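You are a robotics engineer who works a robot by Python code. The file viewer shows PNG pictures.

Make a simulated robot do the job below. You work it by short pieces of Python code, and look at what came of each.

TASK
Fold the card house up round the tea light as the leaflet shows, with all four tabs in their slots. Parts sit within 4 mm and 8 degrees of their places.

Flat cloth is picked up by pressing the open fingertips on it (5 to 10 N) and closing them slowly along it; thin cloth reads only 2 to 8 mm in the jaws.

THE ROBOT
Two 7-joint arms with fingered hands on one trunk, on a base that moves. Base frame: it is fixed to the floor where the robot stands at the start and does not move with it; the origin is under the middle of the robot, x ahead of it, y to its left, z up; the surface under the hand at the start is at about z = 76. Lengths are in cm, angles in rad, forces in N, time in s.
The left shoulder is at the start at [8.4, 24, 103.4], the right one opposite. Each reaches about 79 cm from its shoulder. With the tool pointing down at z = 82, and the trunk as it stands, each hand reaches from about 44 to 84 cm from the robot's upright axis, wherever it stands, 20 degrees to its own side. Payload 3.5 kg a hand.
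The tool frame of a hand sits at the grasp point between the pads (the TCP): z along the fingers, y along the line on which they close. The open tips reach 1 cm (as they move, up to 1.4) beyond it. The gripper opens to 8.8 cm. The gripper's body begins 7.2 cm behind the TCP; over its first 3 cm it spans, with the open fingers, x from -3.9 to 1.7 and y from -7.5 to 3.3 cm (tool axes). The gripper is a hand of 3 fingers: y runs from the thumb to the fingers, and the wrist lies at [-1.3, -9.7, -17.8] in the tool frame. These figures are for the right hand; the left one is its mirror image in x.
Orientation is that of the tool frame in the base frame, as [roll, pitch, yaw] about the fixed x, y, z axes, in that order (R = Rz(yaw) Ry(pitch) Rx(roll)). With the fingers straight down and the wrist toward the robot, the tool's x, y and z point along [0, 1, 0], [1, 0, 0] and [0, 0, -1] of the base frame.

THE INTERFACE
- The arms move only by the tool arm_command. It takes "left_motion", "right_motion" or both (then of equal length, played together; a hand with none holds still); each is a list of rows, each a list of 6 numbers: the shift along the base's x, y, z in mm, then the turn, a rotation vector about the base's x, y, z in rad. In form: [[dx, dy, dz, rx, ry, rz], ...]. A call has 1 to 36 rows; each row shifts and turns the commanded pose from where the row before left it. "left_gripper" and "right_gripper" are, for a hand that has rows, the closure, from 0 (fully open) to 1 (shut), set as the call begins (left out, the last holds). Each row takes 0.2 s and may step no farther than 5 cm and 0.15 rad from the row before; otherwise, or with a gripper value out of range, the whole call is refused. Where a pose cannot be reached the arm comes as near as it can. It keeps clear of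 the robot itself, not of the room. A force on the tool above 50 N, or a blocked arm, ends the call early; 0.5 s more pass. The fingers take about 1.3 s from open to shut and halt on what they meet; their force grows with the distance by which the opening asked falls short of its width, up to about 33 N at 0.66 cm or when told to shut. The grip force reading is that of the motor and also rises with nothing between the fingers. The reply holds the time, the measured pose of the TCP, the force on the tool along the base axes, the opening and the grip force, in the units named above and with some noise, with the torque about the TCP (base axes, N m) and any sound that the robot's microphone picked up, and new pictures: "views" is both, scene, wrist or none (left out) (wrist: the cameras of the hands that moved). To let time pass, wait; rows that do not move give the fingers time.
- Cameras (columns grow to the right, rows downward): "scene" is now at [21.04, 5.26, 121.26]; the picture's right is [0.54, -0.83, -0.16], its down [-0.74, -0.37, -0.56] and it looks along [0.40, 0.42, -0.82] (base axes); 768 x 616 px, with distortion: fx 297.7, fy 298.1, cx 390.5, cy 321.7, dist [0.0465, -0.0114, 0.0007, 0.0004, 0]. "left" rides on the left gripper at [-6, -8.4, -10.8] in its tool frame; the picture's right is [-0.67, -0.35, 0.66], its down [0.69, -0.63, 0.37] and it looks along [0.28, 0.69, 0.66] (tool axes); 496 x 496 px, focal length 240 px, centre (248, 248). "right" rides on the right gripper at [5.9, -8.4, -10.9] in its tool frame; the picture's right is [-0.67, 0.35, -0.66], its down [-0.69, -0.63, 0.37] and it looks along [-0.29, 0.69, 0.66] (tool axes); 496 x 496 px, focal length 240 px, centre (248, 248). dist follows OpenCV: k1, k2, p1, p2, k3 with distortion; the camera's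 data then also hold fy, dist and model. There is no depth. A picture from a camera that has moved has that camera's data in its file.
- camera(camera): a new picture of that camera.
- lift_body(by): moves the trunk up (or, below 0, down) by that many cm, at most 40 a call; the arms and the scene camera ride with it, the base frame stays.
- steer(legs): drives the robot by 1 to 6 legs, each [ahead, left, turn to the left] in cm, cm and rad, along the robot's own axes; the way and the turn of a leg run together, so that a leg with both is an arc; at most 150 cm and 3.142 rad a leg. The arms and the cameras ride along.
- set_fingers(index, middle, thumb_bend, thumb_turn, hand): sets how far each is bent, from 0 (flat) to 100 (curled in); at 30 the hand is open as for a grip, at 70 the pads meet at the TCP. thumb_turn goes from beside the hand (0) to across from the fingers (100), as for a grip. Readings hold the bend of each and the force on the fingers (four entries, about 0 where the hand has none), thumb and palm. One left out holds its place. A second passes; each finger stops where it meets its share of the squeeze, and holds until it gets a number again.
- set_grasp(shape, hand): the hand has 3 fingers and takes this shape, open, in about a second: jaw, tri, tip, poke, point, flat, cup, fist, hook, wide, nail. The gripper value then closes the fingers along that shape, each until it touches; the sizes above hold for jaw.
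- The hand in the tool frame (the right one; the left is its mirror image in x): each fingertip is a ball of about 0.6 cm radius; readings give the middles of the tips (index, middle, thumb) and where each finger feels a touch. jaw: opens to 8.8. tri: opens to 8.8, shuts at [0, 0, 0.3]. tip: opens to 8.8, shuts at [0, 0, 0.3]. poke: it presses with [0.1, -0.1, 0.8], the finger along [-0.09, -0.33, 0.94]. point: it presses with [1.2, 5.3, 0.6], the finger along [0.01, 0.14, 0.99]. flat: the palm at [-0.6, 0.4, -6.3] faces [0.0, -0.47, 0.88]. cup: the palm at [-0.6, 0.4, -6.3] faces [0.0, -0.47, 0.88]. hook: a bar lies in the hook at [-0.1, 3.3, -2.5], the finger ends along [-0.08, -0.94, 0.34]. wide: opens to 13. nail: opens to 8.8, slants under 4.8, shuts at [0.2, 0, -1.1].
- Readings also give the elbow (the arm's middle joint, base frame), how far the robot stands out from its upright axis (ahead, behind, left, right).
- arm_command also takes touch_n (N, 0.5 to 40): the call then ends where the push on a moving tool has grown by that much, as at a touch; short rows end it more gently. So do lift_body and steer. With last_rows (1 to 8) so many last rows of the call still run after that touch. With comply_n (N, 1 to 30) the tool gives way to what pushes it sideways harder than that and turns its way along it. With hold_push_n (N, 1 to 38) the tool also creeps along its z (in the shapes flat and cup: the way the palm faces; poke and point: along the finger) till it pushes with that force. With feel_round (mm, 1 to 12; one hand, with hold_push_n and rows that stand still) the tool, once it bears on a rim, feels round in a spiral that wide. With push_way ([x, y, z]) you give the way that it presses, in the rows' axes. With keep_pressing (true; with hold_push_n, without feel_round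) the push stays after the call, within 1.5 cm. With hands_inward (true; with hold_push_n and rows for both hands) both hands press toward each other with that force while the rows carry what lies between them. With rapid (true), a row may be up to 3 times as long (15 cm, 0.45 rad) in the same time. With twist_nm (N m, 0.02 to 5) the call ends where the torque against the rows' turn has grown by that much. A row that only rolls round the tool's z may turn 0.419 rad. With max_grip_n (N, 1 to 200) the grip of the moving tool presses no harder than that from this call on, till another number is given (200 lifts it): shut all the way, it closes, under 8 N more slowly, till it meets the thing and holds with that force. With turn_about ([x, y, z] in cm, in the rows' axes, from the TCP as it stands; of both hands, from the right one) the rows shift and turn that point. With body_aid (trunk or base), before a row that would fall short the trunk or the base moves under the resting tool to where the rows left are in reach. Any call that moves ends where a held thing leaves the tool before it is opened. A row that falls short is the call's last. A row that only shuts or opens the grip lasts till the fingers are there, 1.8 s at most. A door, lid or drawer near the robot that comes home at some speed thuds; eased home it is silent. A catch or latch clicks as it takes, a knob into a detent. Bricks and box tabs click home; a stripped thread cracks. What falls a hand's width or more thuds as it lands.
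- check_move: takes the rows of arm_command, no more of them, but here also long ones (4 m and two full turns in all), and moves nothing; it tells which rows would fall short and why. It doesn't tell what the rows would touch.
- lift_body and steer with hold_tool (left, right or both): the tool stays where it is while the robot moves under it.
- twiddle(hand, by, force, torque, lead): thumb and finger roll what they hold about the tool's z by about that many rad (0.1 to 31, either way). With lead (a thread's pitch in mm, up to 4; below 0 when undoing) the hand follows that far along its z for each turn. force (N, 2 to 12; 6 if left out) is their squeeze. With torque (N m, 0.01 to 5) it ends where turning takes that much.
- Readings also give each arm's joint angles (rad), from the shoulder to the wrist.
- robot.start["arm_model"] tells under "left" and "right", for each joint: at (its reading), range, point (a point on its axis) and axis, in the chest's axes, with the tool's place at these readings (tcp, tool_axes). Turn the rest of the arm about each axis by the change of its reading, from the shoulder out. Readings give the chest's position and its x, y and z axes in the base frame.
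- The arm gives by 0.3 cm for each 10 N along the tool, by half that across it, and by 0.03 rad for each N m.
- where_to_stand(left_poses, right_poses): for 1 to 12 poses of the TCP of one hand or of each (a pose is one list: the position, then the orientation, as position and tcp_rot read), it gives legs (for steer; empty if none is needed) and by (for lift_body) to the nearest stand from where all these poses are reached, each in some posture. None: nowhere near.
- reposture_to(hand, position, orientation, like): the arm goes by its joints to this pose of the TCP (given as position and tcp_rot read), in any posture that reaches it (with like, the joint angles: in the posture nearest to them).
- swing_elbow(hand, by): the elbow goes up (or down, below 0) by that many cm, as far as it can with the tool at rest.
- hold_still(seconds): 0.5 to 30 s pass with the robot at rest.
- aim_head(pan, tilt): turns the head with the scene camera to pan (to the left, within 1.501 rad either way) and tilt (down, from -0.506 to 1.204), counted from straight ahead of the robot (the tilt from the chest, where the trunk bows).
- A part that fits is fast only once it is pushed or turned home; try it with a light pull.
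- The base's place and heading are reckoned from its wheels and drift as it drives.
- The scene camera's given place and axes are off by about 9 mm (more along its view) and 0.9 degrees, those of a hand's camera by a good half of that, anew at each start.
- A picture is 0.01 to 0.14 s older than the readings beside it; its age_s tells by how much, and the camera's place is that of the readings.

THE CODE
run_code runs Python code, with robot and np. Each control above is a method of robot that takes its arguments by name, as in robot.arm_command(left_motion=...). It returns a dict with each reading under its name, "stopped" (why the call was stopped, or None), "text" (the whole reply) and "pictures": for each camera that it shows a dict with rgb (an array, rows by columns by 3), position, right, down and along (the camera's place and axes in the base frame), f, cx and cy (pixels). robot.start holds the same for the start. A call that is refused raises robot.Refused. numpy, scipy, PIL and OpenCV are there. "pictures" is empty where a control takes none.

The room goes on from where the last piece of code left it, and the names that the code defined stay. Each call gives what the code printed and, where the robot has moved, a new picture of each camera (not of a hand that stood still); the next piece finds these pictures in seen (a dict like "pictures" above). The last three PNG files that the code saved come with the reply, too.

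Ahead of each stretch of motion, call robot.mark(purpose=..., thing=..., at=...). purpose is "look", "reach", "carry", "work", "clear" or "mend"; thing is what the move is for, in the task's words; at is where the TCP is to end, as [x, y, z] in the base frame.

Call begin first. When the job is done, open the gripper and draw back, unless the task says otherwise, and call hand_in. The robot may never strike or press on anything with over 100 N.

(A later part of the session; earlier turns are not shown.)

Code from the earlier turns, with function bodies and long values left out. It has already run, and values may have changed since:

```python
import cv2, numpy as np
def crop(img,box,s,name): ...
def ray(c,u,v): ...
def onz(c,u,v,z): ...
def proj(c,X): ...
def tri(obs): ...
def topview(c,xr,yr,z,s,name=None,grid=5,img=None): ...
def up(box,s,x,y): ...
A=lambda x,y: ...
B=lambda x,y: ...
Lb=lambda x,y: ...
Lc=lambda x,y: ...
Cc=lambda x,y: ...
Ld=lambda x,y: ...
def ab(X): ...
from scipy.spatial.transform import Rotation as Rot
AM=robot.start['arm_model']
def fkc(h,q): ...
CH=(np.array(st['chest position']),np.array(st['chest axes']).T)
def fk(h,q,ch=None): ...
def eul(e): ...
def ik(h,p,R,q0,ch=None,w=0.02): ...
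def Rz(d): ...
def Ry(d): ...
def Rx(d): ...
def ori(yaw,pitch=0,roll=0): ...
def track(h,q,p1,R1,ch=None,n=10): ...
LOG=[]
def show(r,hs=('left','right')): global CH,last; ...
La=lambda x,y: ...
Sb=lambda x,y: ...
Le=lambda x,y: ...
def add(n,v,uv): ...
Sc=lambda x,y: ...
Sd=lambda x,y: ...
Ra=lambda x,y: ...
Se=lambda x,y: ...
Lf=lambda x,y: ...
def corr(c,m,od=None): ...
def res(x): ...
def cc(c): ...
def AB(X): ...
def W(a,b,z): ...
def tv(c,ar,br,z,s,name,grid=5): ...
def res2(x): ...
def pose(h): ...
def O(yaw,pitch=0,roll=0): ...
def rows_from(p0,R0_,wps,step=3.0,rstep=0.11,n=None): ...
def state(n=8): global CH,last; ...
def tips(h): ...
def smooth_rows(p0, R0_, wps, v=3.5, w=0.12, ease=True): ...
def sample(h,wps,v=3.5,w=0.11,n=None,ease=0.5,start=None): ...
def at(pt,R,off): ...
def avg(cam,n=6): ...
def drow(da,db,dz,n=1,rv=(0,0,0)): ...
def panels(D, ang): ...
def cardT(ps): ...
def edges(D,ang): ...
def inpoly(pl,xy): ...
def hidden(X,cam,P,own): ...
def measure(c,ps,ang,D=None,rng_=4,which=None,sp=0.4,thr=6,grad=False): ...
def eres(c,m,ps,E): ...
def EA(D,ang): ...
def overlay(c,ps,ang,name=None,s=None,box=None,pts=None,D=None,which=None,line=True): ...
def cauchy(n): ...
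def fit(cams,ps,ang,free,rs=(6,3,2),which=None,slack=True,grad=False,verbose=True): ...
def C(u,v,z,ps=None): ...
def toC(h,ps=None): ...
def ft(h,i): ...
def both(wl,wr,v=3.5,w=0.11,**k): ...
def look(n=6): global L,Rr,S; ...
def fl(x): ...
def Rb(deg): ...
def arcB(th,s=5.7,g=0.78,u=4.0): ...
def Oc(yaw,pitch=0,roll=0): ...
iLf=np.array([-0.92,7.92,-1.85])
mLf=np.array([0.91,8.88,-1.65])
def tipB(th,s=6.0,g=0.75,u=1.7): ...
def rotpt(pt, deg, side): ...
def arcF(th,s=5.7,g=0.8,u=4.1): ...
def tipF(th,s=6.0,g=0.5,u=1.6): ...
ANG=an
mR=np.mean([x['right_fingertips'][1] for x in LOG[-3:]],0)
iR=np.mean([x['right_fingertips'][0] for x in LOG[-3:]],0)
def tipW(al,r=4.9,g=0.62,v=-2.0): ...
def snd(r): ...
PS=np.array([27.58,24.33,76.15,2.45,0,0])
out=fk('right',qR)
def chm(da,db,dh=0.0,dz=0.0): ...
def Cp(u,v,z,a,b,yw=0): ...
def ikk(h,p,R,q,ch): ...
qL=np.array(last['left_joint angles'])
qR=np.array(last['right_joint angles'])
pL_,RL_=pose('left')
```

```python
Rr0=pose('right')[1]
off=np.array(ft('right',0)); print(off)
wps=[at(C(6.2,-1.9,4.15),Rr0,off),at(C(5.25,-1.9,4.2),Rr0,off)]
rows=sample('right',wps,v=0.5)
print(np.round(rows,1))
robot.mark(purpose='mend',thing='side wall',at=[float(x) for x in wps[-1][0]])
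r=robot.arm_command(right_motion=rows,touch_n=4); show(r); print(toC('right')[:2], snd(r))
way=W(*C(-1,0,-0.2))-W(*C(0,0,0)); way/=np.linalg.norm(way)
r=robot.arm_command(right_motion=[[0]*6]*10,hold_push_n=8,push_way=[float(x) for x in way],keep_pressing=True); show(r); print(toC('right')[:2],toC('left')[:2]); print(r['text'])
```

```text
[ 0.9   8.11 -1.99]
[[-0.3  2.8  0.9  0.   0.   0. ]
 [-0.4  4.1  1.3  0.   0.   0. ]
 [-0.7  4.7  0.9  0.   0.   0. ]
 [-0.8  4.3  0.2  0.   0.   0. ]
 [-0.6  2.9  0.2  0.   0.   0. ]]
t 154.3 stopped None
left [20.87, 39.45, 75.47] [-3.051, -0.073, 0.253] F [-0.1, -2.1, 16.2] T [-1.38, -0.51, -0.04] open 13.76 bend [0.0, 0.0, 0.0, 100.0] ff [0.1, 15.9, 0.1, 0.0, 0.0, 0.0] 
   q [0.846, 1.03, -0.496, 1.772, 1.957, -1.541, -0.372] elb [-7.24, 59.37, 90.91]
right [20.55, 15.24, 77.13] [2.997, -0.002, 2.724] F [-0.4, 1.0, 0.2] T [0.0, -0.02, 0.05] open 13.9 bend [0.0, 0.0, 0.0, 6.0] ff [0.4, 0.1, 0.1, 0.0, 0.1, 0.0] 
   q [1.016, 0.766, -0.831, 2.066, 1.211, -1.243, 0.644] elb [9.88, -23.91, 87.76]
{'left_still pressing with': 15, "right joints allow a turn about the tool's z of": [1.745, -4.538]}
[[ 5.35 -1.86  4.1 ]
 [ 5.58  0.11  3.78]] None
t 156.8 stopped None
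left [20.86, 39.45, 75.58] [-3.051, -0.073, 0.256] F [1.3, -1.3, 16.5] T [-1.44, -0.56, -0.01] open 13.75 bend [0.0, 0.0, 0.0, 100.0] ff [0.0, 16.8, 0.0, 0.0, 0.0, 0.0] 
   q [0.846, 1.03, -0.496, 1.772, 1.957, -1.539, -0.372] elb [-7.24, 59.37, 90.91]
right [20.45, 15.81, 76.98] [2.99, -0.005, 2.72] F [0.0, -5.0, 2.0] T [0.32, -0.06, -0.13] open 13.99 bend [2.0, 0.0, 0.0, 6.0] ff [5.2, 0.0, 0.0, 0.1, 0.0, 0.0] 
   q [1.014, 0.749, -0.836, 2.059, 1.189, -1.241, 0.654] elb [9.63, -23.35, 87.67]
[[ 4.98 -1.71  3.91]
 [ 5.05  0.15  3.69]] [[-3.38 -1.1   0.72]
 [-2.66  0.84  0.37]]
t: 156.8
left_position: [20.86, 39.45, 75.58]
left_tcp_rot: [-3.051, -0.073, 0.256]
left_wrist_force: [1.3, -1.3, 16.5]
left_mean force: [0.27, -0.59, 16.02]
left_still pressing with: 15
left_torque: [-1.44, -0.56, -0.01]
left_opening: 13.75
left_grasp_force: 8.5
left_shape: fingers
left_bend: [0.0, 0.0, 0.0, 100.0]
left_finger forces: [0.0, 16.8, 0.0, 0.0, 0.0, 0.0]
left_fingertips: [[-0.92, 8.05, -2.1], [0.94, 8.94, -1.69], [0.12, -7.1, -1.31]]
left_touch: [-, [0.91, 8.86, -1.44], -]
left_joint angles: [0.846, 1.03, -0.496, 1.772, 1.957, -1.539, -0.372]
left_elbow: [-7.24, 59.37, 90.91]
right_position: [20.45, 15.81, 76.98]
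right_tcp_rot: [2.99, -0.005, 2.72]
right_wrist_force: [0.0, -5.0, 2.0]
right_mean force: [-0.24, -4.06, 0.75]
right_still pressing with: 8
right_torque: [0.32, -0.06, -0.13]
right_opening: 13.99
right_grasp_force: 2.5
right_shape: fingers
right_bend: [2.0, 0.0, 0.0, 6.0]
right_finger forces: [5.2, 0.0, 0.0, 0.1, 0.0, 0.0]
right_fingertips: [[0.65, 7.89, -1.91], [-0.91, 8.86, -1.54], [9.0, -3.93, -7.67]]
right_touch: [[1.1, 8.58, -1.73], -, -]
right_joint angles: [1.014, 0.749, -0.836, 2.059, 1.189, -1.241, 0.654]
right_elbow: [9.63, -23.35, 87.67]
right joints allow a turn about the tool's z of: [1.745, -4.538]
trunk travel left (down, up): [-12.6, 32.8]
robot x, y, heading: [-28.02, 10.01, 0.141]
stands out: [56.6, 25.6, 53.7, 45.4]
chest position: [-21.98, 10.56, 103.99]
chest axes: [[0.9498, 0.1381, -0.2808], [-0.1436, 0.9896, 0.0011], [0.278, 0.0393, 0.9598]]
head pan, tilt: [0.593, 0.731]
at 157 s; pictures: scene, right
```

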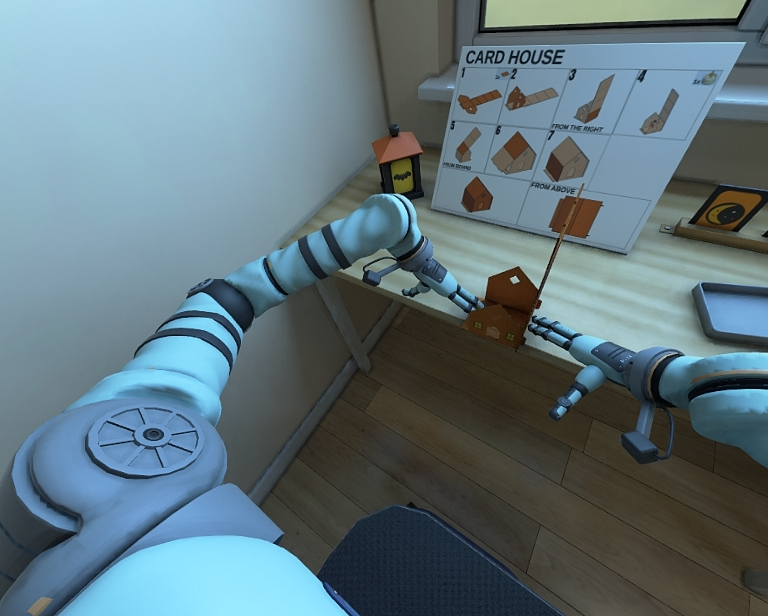

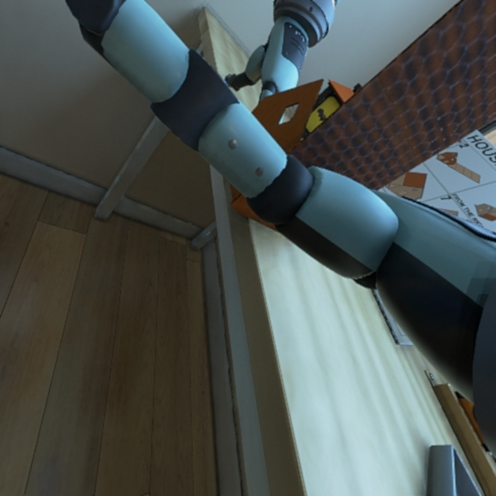

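```python
r=robot.hold_still(seconds=1.0); show(r); print(toC('right')[:2],toC('left')[:2], snd(r))
print([l for l in r['text'].split('\n') if not l.startswith(('left','right','chest'))])
look()
o=fit([S,L,Rr],PS,[90,89,90,0,0,0],[0,1,3,6,7,8,9,10,11])
print(o)
```

```text
t 157.8 stopped None
left [20.77, 39.66, 75.53] [-3.048, -0.075, 0.255] F [-0.3, 1.8, 14.3] T [-1.26, -0.48, 0.03] open 13.75 bend [0.0, 0.0, 0.0, 100.0] ff [0.1, 14.7, 0.0, 0.0, 0.0, 0.1] 
   q [0.848, 1.033, -0.496, 1.772, 1.958, -1.543, -0.37] elb [-7.15, 59.46, 90.88]
right [20.34, 15.99, 77.02] [2.99, -0.006, 2.72] F [-0.2, -7.2, 2.1] T [0.43, -0.08, -0.17] open 14.0 bend [2.0, 0.0, 0.0, 6.0] ff [6.6, 0.6, 0.0, 0.0, 0.0, 0.0] 
   q [1.016, 0.745, -0.838, 2.059, 1.185, -1.243, 0.658] elb [10.04, -23.15, 87.25]
{'left_mean force': [0.54, -0.28, 15.98], 'left_still pressing with': 15, 'right_mean force': [-0.37, -5.93, 1.63], 'right_still pressing with': 8}
[[ 4.77 -1.83  3.89]
 [ 4.85  0.07  3.72]] [[-3.6  -1.16  0.65]
 [-2.69  0.73  0.32]] None
['t: 157.8', 'trunk travel left (down, up): [-12.6, 32.8]', 'robot x, y, heading: [-28.02, 10.01, 0.141]', 'stands out: [56.6, 25.6, 53.7, 45.3]', 'head pan, tilt: [0.593, 0.731]']
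pose [27.65 24.52 76.15  1.3   0.    0.  ] ang [88.9 88.9 88.4  4.  -3.3  2.1] n [154, 166, 40] med 0.4 slack 0.13
(array([27.64848536, 24.52015343, 76.15      ,  1.3001139 ,  0.        ,
        0.        ]), array([88.8935975 , 88.91352946, 88.4328763 ,  4.01462309, -3.31557033,
        2.07988198]), [{'position': array([ -7.92216594,  17.4473798 , 122.78453323]), 'right': array([ 0.64913326, -0.74533012, -0.1521059 ]), 'down': array([-0.67414506, -0.4710078 , -0.56886313]), 'along': array([ 0.35243809,  0.47181525, -0.80820081]), 'f': 297.7, 'cx': 390.5, 'cy': 321.7, 'fy': 298.1, 'dist': array([ 0.0465, -0.0114,  0.0007,  0.0004,  0.    ]), 'model': 'radial', 'age_s': 0.048, 'rgb': array([[[171, 216, 233],
        [171, 217, 234],
        [171, 217, 233],
        ...,
        [ 82, 102, 114],
        [ 82, 102, 114],
        [ 82, 102, 114]],

       [[171, 216, 233],
        [171, 216, 233],
        [170, 216, 232],
        ...,
        [ 82, 102, 114],
        [ 81, 102, 114],
        [ 82, 102, 114]],

       [[171, 216, 234],
        [171, 216, 233],
        [171, 216, 233],
        ...,
        [ 82, 102, 114],
        [ 81, 102, 114],
        [ 81, 102, 113]],

       ...,

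       [[ 66,  84, 100],
        [ 67,  85, 102],
        [ 68,  87, 103],
        ...,
        [ 81,  72,  58],
        [ 81,  72,  58],
        [ 80,  71,  57]],

       [[ 66,  84, 100],
        [ 66,  85, 102],
        [ 66,  85, 102],
        ...,
        [ 79,  70,  56],
        [ 81,  72,  58],
        [ 81,  72,  58]],

       [[ 66,  84, 101],
        [ 66,  85, 102],
        [ 66,  85, 102],
        ...,
        [ 80,  71,  58],
        [ 81,  72,  58],
        [ 81,  72,  58]]], shape=(616, 768, 3), dtype=uint8), 'cam': 'scene'}, {'position': array([12.51977142, 44.52726985, 87.45227995]), 'right': array([-0.71066502,  0.23502749, -0.66304223]), 'down': array([ 0.51172971,  0.81954147, -0.25794854]), 'along': array([ 0.48279779, -0.52257323, -0.7027432 ]), 'f': 239.8, 'cx': 248.0, 'cy': 248.0, 'age_s': 0.023, 'rgb': array([[[68, 42, 20],
        [68, 42, 20],
        [68, 42, 20],
        ...,
        [24, 39, 59],
        [23, 39, 58],
        [22, 38, 57]],

       [[68, 42, 20],
        [68, 42, 20],
        [68, 42, 20],
        ...,
        [24, 40, 59],
        [23, 39, 58],
        [23, 38, 58]],

       [[68, 42, 19],
        [68, 42, 19],
        [69, 42, 20],
        ...,
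        [24, 40, 59],
        [22, 38, 58],
        [22, 38, 57]],

       ...,

       [[32, 39, 40],
        [33, 39, 41],
        [32, 39, 41],
        ...,
        [44, 39, 28],
        [45, 40, 29],
        [46, 40, 30]],

       [[33, 39, 41],
        [32, 39, 40],
        [32, 39, 41],
        ...,
        [45, 39, 28],
        [45, 39, 28],
        [46, 40, 30]],

       [[33, 39, 40],
        [32, 39, 41],
        [32, 38, 40],
        ...,
        [45, 39, 28],
        [46, 40, 30],
        [45, 39, 29]]], shape=(496, 496, 3), dtype=uint8), 'cam': 'left'}, {'position': array([11.16749179,  8.76177196, 86.31633484]), 'right': array([ 0.716172  , -0.05119852,  0.69607662]), 'down': array([ 0.39772054, -0.78976786, -0.46708567]), 'along': array([ 0.57362028,  0.61131266, -0.54520069]), 'f': 239.8, 'cx': 248.0, 'cy': 248.0, 'age_s': 0.033, 'rgb': array([[[ 90, 100, 102],
        [ 91, 100, 102],
        [ 91, 100, 103],
        ...,
        [ 74,  54,  46],
        [ 74,  53,  46],
        [ 71,  51,  45]],

       [[ 91, 100, 102],
        [ 92, 101, 103],
        [ 92, 101, 103],
        ...,
        [ 75,  54,  46],
        [ 74,  52,  45],
        [ 72,  51,  45]],

       [[ 91, 100, 102],
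        [ 92, 101, 103],
        [ 92, 101, 103],
        ...,
        [ 76,  55,  46],
        [ 74,  53,  45],
        [ 73,  52,  45]],

       ...,

       [[ 78,  73,  57],
        [ 78,  73,  57],
        [ 78,  74,  58],
        ...,
        [ 78,  69,  46],
        [ 78,  69,  45],
        [ 78,  70,  45]],

       [[ 78,  73,  57],
        [ 79,  74,  58],
        [ 79,  74,  59],
        ...,
        [ 75,  66,  44],
        [ 75,  67,  43],
        [ 76,  67,  44]],

       [[ 79,  74,  58],
        [ 78,  74,  58],
        [ 79,  75,  58],
        ...,
        [ 72,  64,  41],
        [ 74,  66,  43],
        [ 75,  66,  43]]], shape=(496, 496, 3), dtype=uint8), 'cam': 'right'}])
at 158 s; pictures: scene
```

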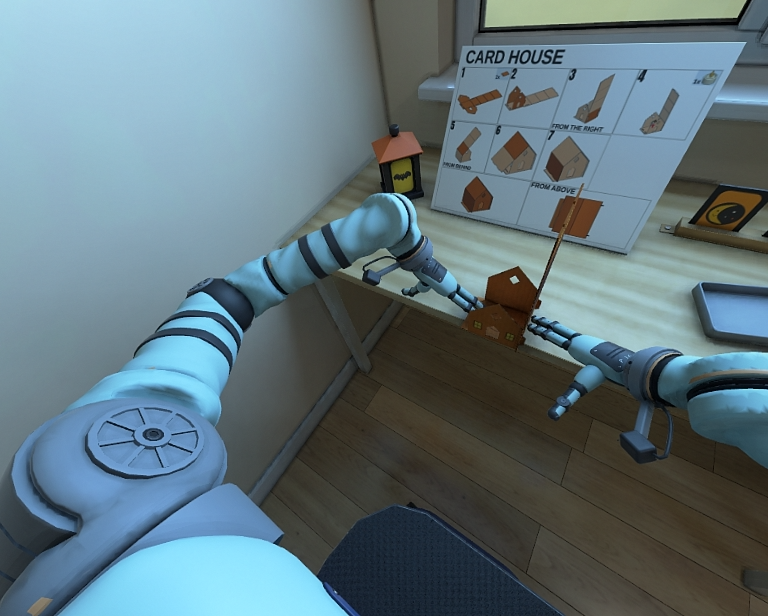

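```python
PS=np.array([27.65,24.52,76.15,1.3,0,0])
qL=np.array(last['left_joint angles']); qR=np.array(last['right_joint angles'])
def toCp(X,ps):
    x=AB(X); ps=np.array(ps,float); y=np.radians(ps[3]); d=x[:2]-ps[:2]
    return np.array([d[0]*np.sin(y)-d[1]*np.cos(y), d[0]*np.cos(y)+d[1]*np.sin(y), x[2]-ps[2]])
def dstrip(p,al=64,Ls=24.7):
    c,s=np.cos(np.radians(al)),np.sin(np.radians(al))
    t=np.clip((p[0]-4.33)*c+p[2]*s,0,Ls); v=np.clip(p[1],-4.88,4.88)
    return np.linalg.norm(p-np.array([4.33+t*c,v,t*s]))
def armclear(h,q,ch,ps,al=64):
    p,R,J=fk(h,q,ch)
    el,wr,j7=J[3],J[5],J[6]
    d1=min(dstrip(toCp(el+(wr-el)*t,ps),al) for t in np.linspace(0,1,30))-4.0
    d2=dstrip(toCp(wr,ps),al)-4.3
    d3=min(dstrip(toCp(p+R@np.array([-1.26 if h=='right' else 1.26,-6.3+0.6*t,-13.4+0.8*t]),ps),al) for t in [0,1.5,3])-3.2
    d4=dstrip(toCp(p+R@np.array([5.9 if h=='right' else -6,-8.4,-10.9]),ps),al)-2.2
    return np.round([d1,d2,d3,d4],1)
for (ha,hb,psi) in [(35,24.5,0),(35,24.5,15),(35,24.5,25),(35,24.5,35),(36,22,30)]:
    ps=[ha,hb,76.15,psi,0,0]
    for da,db in [(0,0),(4,0),(8,0),(4,5),(14,0),(22,0)]:
        ch=chm(da,db)
        s=''
        for yw in (65,80):
            q,e=ik('right',W(*C(0,0,1.0,ps)),O(yw+psi,-7),qR,ch)[:2]
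            s+=f' yaw{yw} e{e:.1f} q4 {q[3]:.2f} q7 {q[6]:.2f} clr {armclear("right",q,ch,ps)}'
        print((ha,hb,psi),(da,db),s)
```

```text
(35, 24.5, 0) (0, 0)  yaw65 e0.0 q4 0.93 q7 0.16 clr [-1.8  1.7  3.1  4.8] yaw80 e0.0 q4 0.76 q7 -0.20 clr [-2.5  1.5  3.   2.6]
(35, 24.5, 0) (4, 0)  yaw65 e0.0 q4 1.20 q7 0.36 clr [-3.   1.7  3.1  4.8] yaw80 e0.0 q4 1.09 q7 0.02 clr [-3.8  1.5  3.   2.6]
(35, 24.5, 0) (8, 0)  yaw65 e0.0 q4 1.41 q7 0.53 clr [-4.   1.7  3.1  4.8] yaw80 e0.0 q4 1.32 q7 0.19 clr [-3.9  1.5  3.   2.6]
(35, 24.5, 0) (4, 5)  yaw65 e0.0 q4 1.36 q7 0.37 clr [-3.   1.7  3.1  4.8] yaw80 e0.0 q4 1.25 q7 0.03 clr [-3.8  1.5  3.   2.6]
(35, 24.5, 0) (14, 0)  yaw65 e0.0 q4 1.67 q7 0.77 clr [-3.6  1.7  3.1  4.8] yaw80 e0.0 q4 1.60 q7 0.42 clr [-3.7  1.5  3.   2.6]
(35, 24.5, 0) (22, 0)  yaw65 e0.0 q4 1.94 q7 1.07 clr [-3.7  1.7  3.1  4.8] yaw80 e0.0 q4 1.89 q7 0.72 clr [-3.9  1.5  3.   2.6]
(35, 24.5, 15) (0, 0)  yaw65 e0.0 q4 0.76 q7 -0.20 clr [0.3 1.7 3.1 4.8] yaw80 e0.0 q4 0.48 q7 -0.58 clr [0.3 1.5 3.  2.6]
(35, 24.5, 15) (4, 0)  yaw65 e0.0 q4 1.09 q7 0.02 clr [-0.9  1.7  3.1  4.8] yaw80 e0.0 q4 0.93 q7 -0.30 clr [-1.5  1.5  3.   2.6]
(35, 24.5, 15) (8, 0)  yaw65 e0.0 q4 1.32 q7 0.19 clr [-1.8  1.7  3.1  4.8] yaw80 e0.0 q4 1.20 q7 -0.12 clr [-2.8  1.5  3.   2.6]
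(35, 24.5, 15) (4, 5)  yaw65 e0.0 q4 1.25 q7 0.03 clr [-0.9  1.7  3.1  4.8] yaw80 e0.0 q4 1.12 q7 -0.26 clr [-1.6  1.5  3.   2.6]
(35, 24.5, 15) (14, 0)  yaw65 e0.0 q4 1.60 q7 0.42 clr [-3.3  1.7  3.1  4.8] yaw80 e0.0 q4 1.51 q7 0.10 clr [-3.7  1.5  3.   2.6]
(35, 24.5, 15) (22, 0)  yaw65 e0.0 q4 1.89 q7 0.72 clr [-3.6  1.7  3.1  4.8] yaw80 e0.0 q4 1.82 q7 0.37 clr [-3.6  1.5  3.   2.6]
(35, 24.5, 25) (0, 0)  yaw65 e0.0 q4 0.60 q7 -0.45 clr [1.4 1.7 3.1 4.8] yaw80 e0.5 q4 0.20 q7 -0.93 clr [1.8 1.5 3.  2.8]
(35, 24.5, 25) (4, 0)  yaw65 e0.0 q4 0.99 q7 -0.20 clr [0.4 1.7 3.1 4.8] yaw80 e0.0 q4 0.81 q7 -0.49 clr [0.1 1.5 3.  2.6]
(35, 24.5, 25) (8, 0)  yaw65 e0.0 q4 1.25 q7 -0.02 clr [-0.5  1.7  3.1  4.8] yaw80 e0.0 q4 1.11 q7 -0.30 clr [-1.2  1.5  3.   2.6]
(35, 24.5, 25) (4, 5)  yaw65 e0.0 q4 1.17 q7 -0.16 clr [0.3 1.7 3.1 4.8] yaw80 e0.0 q4 1.02 q7 -0.43 clr [-0.1  1.5  3.   2.6]
(35, 24.5, 25) (14, 0)  yaw65 e0.0 q4 1.54 q7 0.20 clr [-1.8  1.7  3.1  4.8] yaw80 e0.0 q4 1.44 q7 -0.09 clr [-2.8  1.5  3.   2.6]
(35, 24.5, 25) (22, 0)  yaw65 e0.0 q4 1.84 q7 0.48 clr [-3.7  1.7  3.1  4.8] yaw80 e0.0 q4 1.76 q7 0.17 clr [-4.   1.5  3.   2.6]
(35, 24.5, 35) (0, 0)  yaw65 e0.0 q4 0.20 q7 -0.81 clr [2.  1.7 3.1 4.8] yaw80 e1.4 q4 0.20 q7 -1.07 clr [2.1 1.8 3.3 3.6]
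(35, 24.5, 35) (4, 0)  yaw65 e0.0 q4 0.87 q7 -0.39 clr [1.4 1.7 3.1 4.8] yaw80 e0.0 q4 0.64 q7 -0.69 clr [1.5 1.5 3.  2.6]
(35, 24.5, 35) (8, 0)  yaw65 e0.0 q4 1.16 q7 -0.21 clr [0.6 1.7 3.1 4.8] yaw80 e0.0 q4 1.01 q7 -0.47 clr [0.2 1.5 3.  2.6]
(35, 24.5, 35) (4, 5)  yaw65 e0.0 q4 1.07 q7 -0.34 clr [1.3 1.7 3.1 4.8] yaw80 e0.0 q4 0.90 q7 -0.59 clr [1.2 1.5 3.  2.6]
(35, 24.5, 35) (14, 0)  yaw65 e0.0 q4 1.47 q7 0.00 clr [-0.6  1.7  3.1  4.8] yaw80 e0.0 q4 1.36 q7 -0.26 clr [-1.4  1.5  3.   2.6]
(35, 24.5, 35) (22, 0)  yaw65 e0.0 q4 1.79 q7 0.27 clr [-2.2  1.7  3.1  4.8] yaw80 e0.0 q4 1.70 q7 -0.02 clr [-3.4  1.5  3.   2.6]
(36, 22, 30) (0, 0)  yaw65 e0.0 q4 0.52 q7 -0.59 clr [2.  1.7 3.1 4.8] yaw80 e0.8 q4 0.20 q7 -1.03 clr [1.9 1.6 3.1 3.1]
(36, 22, 30) (4, 0)  yaw65 e0.0 q4 0.96 q7 -0.32 clr [1.1 1.7 3.1 4.8] yaw80 e0.0 q4 0.76 q7 -0.59 clr [0.9 1.5 3.  2.6]
(36, 22, 30) (8, 0)  yaw65 e0.0 q4 1.23 q7 -0.15 clr [0.2 1.7 3.1 4.8] yaw80 e0.0 q4 1.09 q7 -0.40 clr [-0.3  1.5  3.   2.6]
(36, 22, 30) (4, 5)  yaw65 e0.0 q4 1.13 q7 -0.29 clr [1.  1.7 3.1 4.8] yaw80 e0.0 q4 0.97 q7 -0.53 clr [0.8 1.5 3.  2.6]
(36, 22, 30) (14, 0)  yaw65 e0.0 q4 1.54 q7 0.06 clr [-1.   1.7  3.1  4.8] yaw80 e0.0 q4 1.43 q7 -0.20 clr [-1.9  1.5  3.   2.6]
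(36, 22, 30) (22, 0)  yaw65 e0.0 q4 1.85 q7 0.33 clr [-2.7  1.7  3.1  4.8] yaw80 e0.0 q4 1.77 q7 0.04 clr [-3.7  1.5  3.   2.6]
at 158 s; pictures: none, as the robot has not moved
```

```python
Rr0=pose('right')[1]
offm=np.array(ft('right',1))
wps=[at(C(6.3,0.0,3.6),Rr0,offm),at(C(7.3,-0.8,3.2),Rr0,offm),at(C(7.2,-4.5,2.2),Rr0,offm),at(C(6.0,-6.2,1.4),Rr0,offm),at(C(3.9,-6.0,0.95),Rr0,offm),at(C(3.2,-5.1,0.85),Rr0,offm)]
rows=sample('right',wps,v=1.2)
print(len(rows)); print(np.round(rows,1)[:,:3].T)
print(robot.check_move(right_motion=rows)['text'])
robot.mark(purpose='reach',thing='card house',at=[float(x) for x in wps[-1][0]])
r=robot.arm_command(right_motion=rows,touch_n=5); show(r); print(toC('right')[:2],toC('left')[:2])
```

```text
13
[[  0.5   0.5  -4.1  -7.5 -10.4 -10.8 -10.9  -9.6  -8.3  -0.7  -0.7   3.8
    3.8]
 [ -5.6  -7.3  -7.4  -4.3  -1.5  -1.6  -1.    4.5   5.    9.8   8.7   5.8
    4.1]
 [ -0.6  -0.8  -2.6  -2.8  -2.8  -3.   -3.1  -4.1  -3.7  -2.1  -1.9  -0.8
   -0.5]]
every row is in reach
right fingertips at the last pose, as now bent (base frame): [[17.3, 24.2, 76.9], [19.2, 24.5, 76.9], [4.7, 16.1, 81.1]]
t 163.0 stopped None
left [20.72, 39.71, 75.49] [-3.044, -0.073, 0.255] F [0.4, -0.7, 15.4] T [-1.28, -0.46, 0.04] open 13.72 bend [0.0, 0.0, 0.0, 100.0] ff [0.1, 14.5, 0.0, 0.1, 0.0, 0.1] 
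   q [0.85, 1.033, -0.499, 1.775, 1.957, -1.543, -0.367] elb [-7.24, 59.74, 91.03]
right [14.97, 16.97, 74.05] [3.0, -0.004, 2.725] F [0.1, -0.3, -0.1] T [-0.01, 0.03, 0.0] open 13.93 bend [0.0, 0.0, 0.0, 6.0] ff [0.1, 0.0, 0.1, 0.0, 0.0, 0.0] 
   q [0.915, 0.681, -0.908, 2.169, 1.012, -1.311, 0.78] elb [7.53, -22.76, 84.46]
[[ 2.7  -7.13  1.04]
 [ 3.1  -5.05  0.67]] [[-3.45 -1.34  0.58]
 [-2.57  0.57  0.25]]
at 163 s; pictures: scene, right
```

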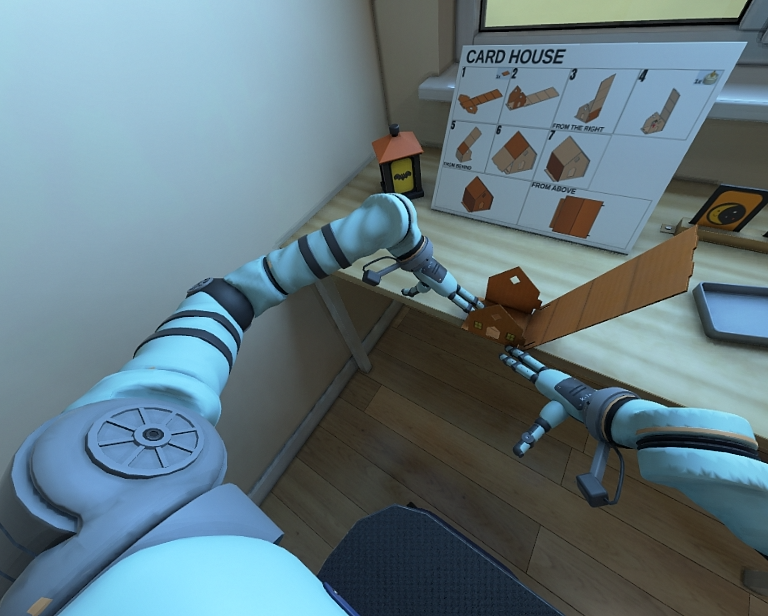

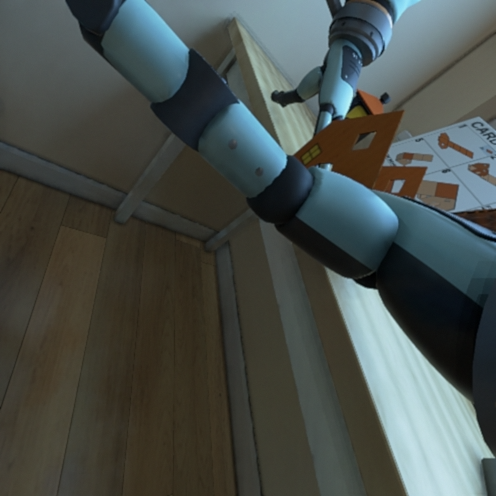

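```python
look()
o=fit([S,L,Rr],PS,[89,89,62,0,0,0],[0,1,3,6,7,8,9,10,11]); PS=o[0]; ANG=o[1]
overlay(S,PS,ANG,'s.png',box=(430,200,730,400))
overlay(L,PS,ANG,'l.png',box=(0,0,300,300))
print(toC('right')[:2],toC('left')[:2])
```

```text
pose [27.56 24.56 76.15  1.34  0.    0.  ] ang [89.1 89.  62.7 -0.9 -0.4  2.6] n [227, 167, 63] med 0.42 slack 0.1
s.png (430, 200, 730, 400) 3.667
l.png (0, 0, 300, 300) 3.333
[[ 2.74 -7.05  1.04]
 [ 3.14 -4.96  0.67]] [[-3.4  -1.25  0.58]
 [-2.53  0.66  0.25]]
at 163 s; pictures: s.png, l.png
```

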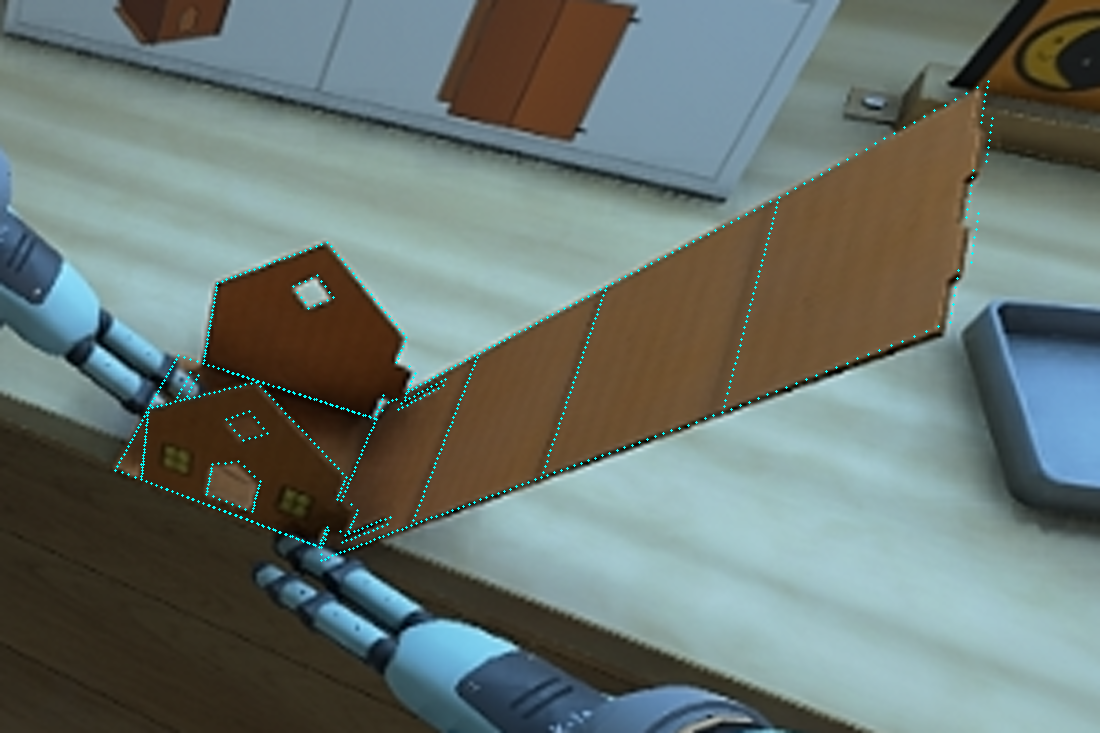

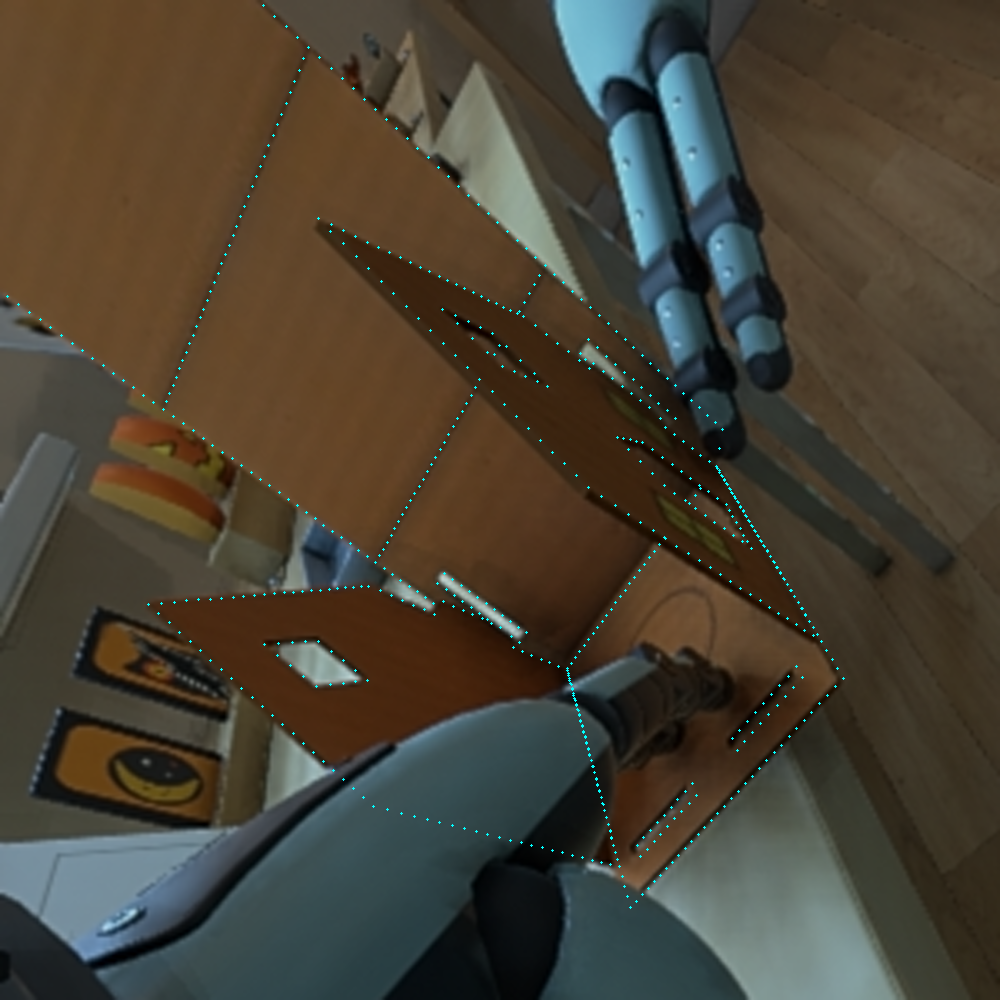

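```python
pl,Rl=pose('left')
offl=np.array(ft('left',1)); print(offl, toC('left')[1])
cur=toC('left')[1]
d=W(*C(-3.1,2.95,0))-W(*C(cur[0],cur[1],0))
rows=[[0,0,4,0,0,0],[0,0,4.0,0,0,0]]+[[float(d[0]*10*f),float(d[1]*10*f),0,0,0,0] for f in (0.2,0.3,0.3,0.2)]
robot.mark(purpose='reach',thing='card house',at=[float(x) for x in pl+d])
r=robot.arm_command(left_motion=rows); show(r,('left',)); print(toC('left')[:2], ft('left',1))
look()
o=fit([S,L,Rr],PS,ANG,[0,1,2,3,4,5,8]); 
```

```text
[ 0.88  9.12 -1.74] [-2.53  0.66  0.25]
t 164.7 stopped None
left [22.95, 40.85, 75.78] [-3.013, -0.068, 0.253] F [2.1, 0.9, 4.6] T [-0.37, -0.14, 0.15] open 13.72 bend [0.0, 0.0, 0.0, 100.0] ff [0.1, 4.4, 0.0, 0.0, 0.0, 0.1] 
   q [0.925, 1.012, -0.529, 1.669, 1.981, -1.595, -0.389] elb [-5.67, 58.89, 91.66]
[[-4.11  1.15  0.62]
 [-3.3   3.48  0.44]] [ 1.32  9.08 -1.9 ]
pose [27.87 25.3  76.47  5.43  2.52 -8.06] ang [89.1 89.  69.7 -0.9 -0.4  2.6] n [124, 60, 39] med 0.68 slack 0.08
at 165 s; pictures: scene, left
```

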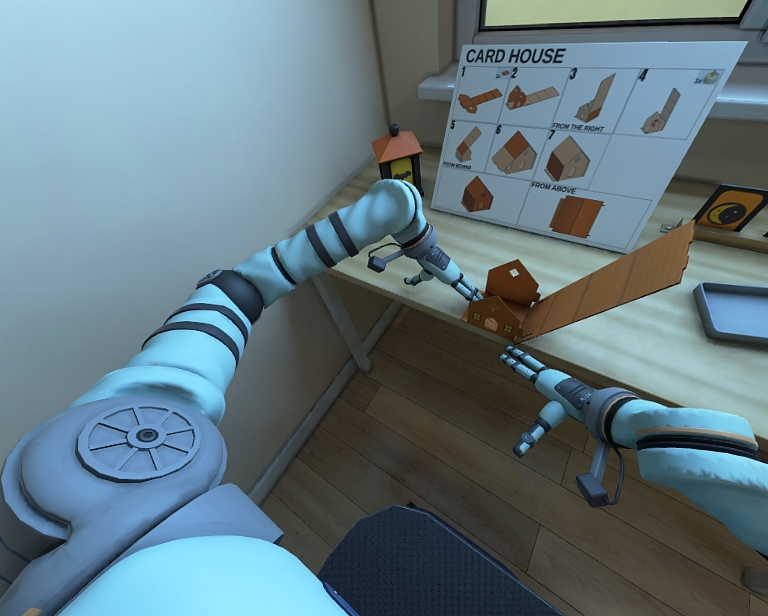

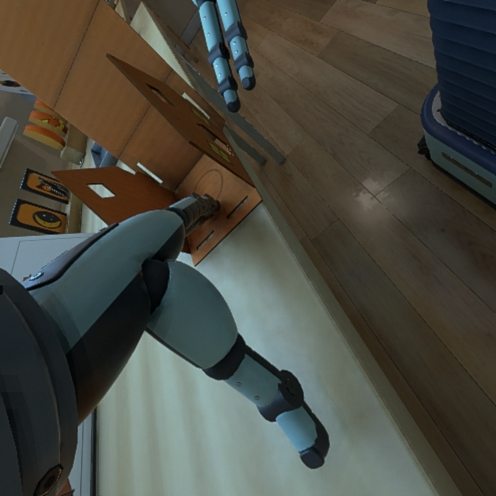

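```python
best=None
for a0 in (28.2,28.8,29.4):
    for b0 in (24.6,25.2):
        o=fit([S,L,Rr],[a0,b0,76.15,1.3,0,0],ANG,[0,1,3])
o=fit([S,L,Rr],[28.8,25.0,76.15,1.3,0,0],ANG,[0,1,3,6,7,8])
```

```text
pose [29.04 25.19 76.15 -0.45  0.    0.  ] ang [89.1 89.  62.7 -0.9 -0.4  2.6] n [221, 183, 64] med 0.5 slack 0.16
pose [29.04 25.19 76.15 -0.45  0.    0.  ] ang [89.1 89.  62.7 -0.9 -0.4  2.6] n [221, 183, 63] med 0.51 slack 0.15
pose [29.05 25.19 76.15 -0.44  0.    0.  ] ang [89.1 89.  62.7 -0.9 -0.4  2.6] n [221, 180, 64] med 0.47 slack 0.15
pose [29.04 25.19 76.15 -0.45  0.    0.  ] ang [89.1 89.  62.7 -0.9 -0.4  2.6] n [221, 179, 63] med 0.47 slack 0.16
pose [29.05 25.2  76.15 -0.44  0.    0.  ] ang [89.1 89.  62.7 -0.9 -0.4  2.6] n [221, 179, 64] med 0.46 slack 0.16
pose [29.05 25.2  76.15 -0.45  0.    0.  ] ang [89.1 89.  62.7 -0.9 -0.4  2.6] n [221, 179, 64] med 0.47 slack 0.15
pose [29.14 25.3  76.15 -0.23  0.    0.  ] ang [89.1 88.9 61.8 -0.9 -0.4  2.6] n [212, 178, 66] med 0.43 slack 0.09
at 165 s; pictures: none, as the robot has not moved
```

```python
PS=np.array([29.1,25.25,76.15,-0.3,0,0]); ANG=o[1]
pl,Rl=pose('left'); pr,Rr0=pose('right')
offl=np.array(ft('left',1)); offm=np.array(ft('right',1))
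cl=toC('left')[1]; cr=toC('right')[1]; print(cl,cr)
PT=np.array([36.2,24.5,76.15,25,0,0])
wl=[];wr=[]
for t in np.linspace(0,1,9)[1:]:
    ps=PS+(PT-PS)*t
    fl_=min(1,t/0.4); fr=min(1,t/0.25)
    Rl_=Rot.from_euler('z',np.radians((ps[3]-PS[3]))).as_matrix()@Rl
    wl.append(at(C(cl[0]+(-3.0-cl[0])*fl_,cl[1]+(3.3-cl[1])*fl_,cl[2],ps),Rl_,offl))
    wr.append(at(C(cr[0]+(3.2-cr[0])*fr,cr[1]+(-4.7-cr[1])*fr,cr[2]+(0.85-cr[2])*fr,ps),Rr0,offm))
rl,rr=both(wl,wr,v=0.9,w=0.05)
print(len(rl)); print(np.round(rl,1)[:,:3].T); print(np.round(rr,1)[:,:3].T)
print(robot.check_move(left_motion=rl,right_motion=rr)['text'])
```

```text
[-2.7   1.85  0.44] [ 3.95 -6.43  0.72]
16
[[ 2.   2.6  3.   3.4  3.7  3.8  2.8  2.   1.6  1.6  1.6  1.5  1.4  1.3
   1.1  0.9]
 [ 0.2  0.3  0.4  0.5  0.6  0.6 -0.1 -0.5 -1.  -1.1 -1.2 -1.2 -1.2 -1.1
  -1.  -0.8]
 [ 0.   0.   0.   0.   0.   0.   0.   0.   0.   0.   0.   0.   0.   0.
   0.   0. ]]
[[ 4.   5.1  6.   6.8  7.4  7.8  8.2  8.4  8.4  8.3  8.   7.5  6.9  6.1
   5.1  4. ]
 [ 0.5  0.7  0.8  1.1  1.4  1.5 -0.7 -1.1 -1.1 -1.  -0.8 -0.7 -0.6 -0.5
  -0.4 -0.3]
 [ 0.1  0.2  0.2  0.2  0.3  0.3  0.   0.   0.   0.   0.   0.   0.   0.
   0.   0. ]]
every row is in reach
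left fingertips at the last pose, as now bent (base frame): [[30.7, 33.0, 76.6], [32.0, 33.2, 76.0], [21.8, 45.4, 78.0]]
right fingertips at the last pose, as now bent (base frame): [[27.9, 24.3, 77.3], [30.0, 24.4, 77.0], [15.5, 16.0, 81.2]]
at 165 s; pictures: scene
```

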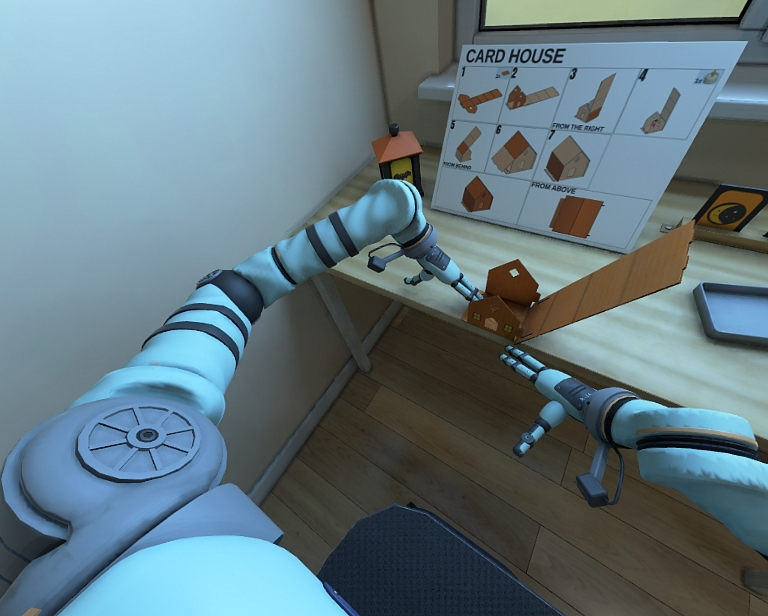

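```python
robot.mark(purpose='carry',thing='card house',at=[float(x) for x in wr[-1][0]])
r=robot.arm_command(left_motion=rl,right_motion=rr,touch_n=8); show(r)
look()
for g in ([36.2,24.5,25],[35.7,24.8,25],[36.2,25.2,22]):
    o=fit([S,L,Rr],[g[0],g[1],76.15,g[2],0,0],ANG,[0,1,3,6,7,8])
PS=o[0];ANG=o[1]
overlay(S,PS,ANG,'s.png',box=(430,170,730,370))
print(toC('right')[:2],toC('left')[:2])
```

```text
t 170.0 stopped None
left [26.3, 40.01, 75.9] [-3.015, -0.064, 0.688] F [-0.2, -3.2, 7.0] T [-0.4, -0.44, -0.13] open 13.8 bend [0.0, 0.0, 0.0, 100.0] ff [0.0, 6.4, 0.1, 0.0, 0.0, 0.0] 
   q [0.967, 0.983, -0.576, 1.676, 1.702, -1.45, 0.045] elb [-4.51, 58.09, 91.7]
right [25.71, 16.8, 74.19] [3.0, -0.004, 2.725] F [-0.5, -0.4, -0.4] T [0.03, -0.01, 0.04] open 13.93 bend [0.0, 0.0, 0.0, 6.0] ff [0.0, 0.3, 0.0, 0.0, 0.1, 0.0] 
   q [1.063, 0.689, -0.859, 1.808, 1.23, -1.108, 0.44] elb [10.9, -21.09, 87.82]
pose [36.52 25.27 76.15 19.49  0.    0.  ] ang [87.8 88.9 58.2 -0.9 -0.4  2.6] n [264, 184, 75] med 0.45 slack 0.08
pose [36.52 25.28 76.15 19.38  0.    0.  ] ang [88.  88.9 58.3 -0.9 -0.4  2.6] n [263, 192, 76] med 0.46 slack 0.09
pose [36.52 25.28 76.15 19.35  0.    0.  ] ang [88.1 88.9 58.4 -0.9 -0.4  2.6] n [263, 192, 76] med 0.44 slack 0.09
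s.png (430, 170, 730, 370) 3.667
[[ 3.3  -6.82  1.18]
 [ 4.33 -4.97  0.81]] [[-2.98 -0.35  0.79]
 [-2.72  2.09  0.44]]
at 170 s; pictures: scene, right, left, s.png
```

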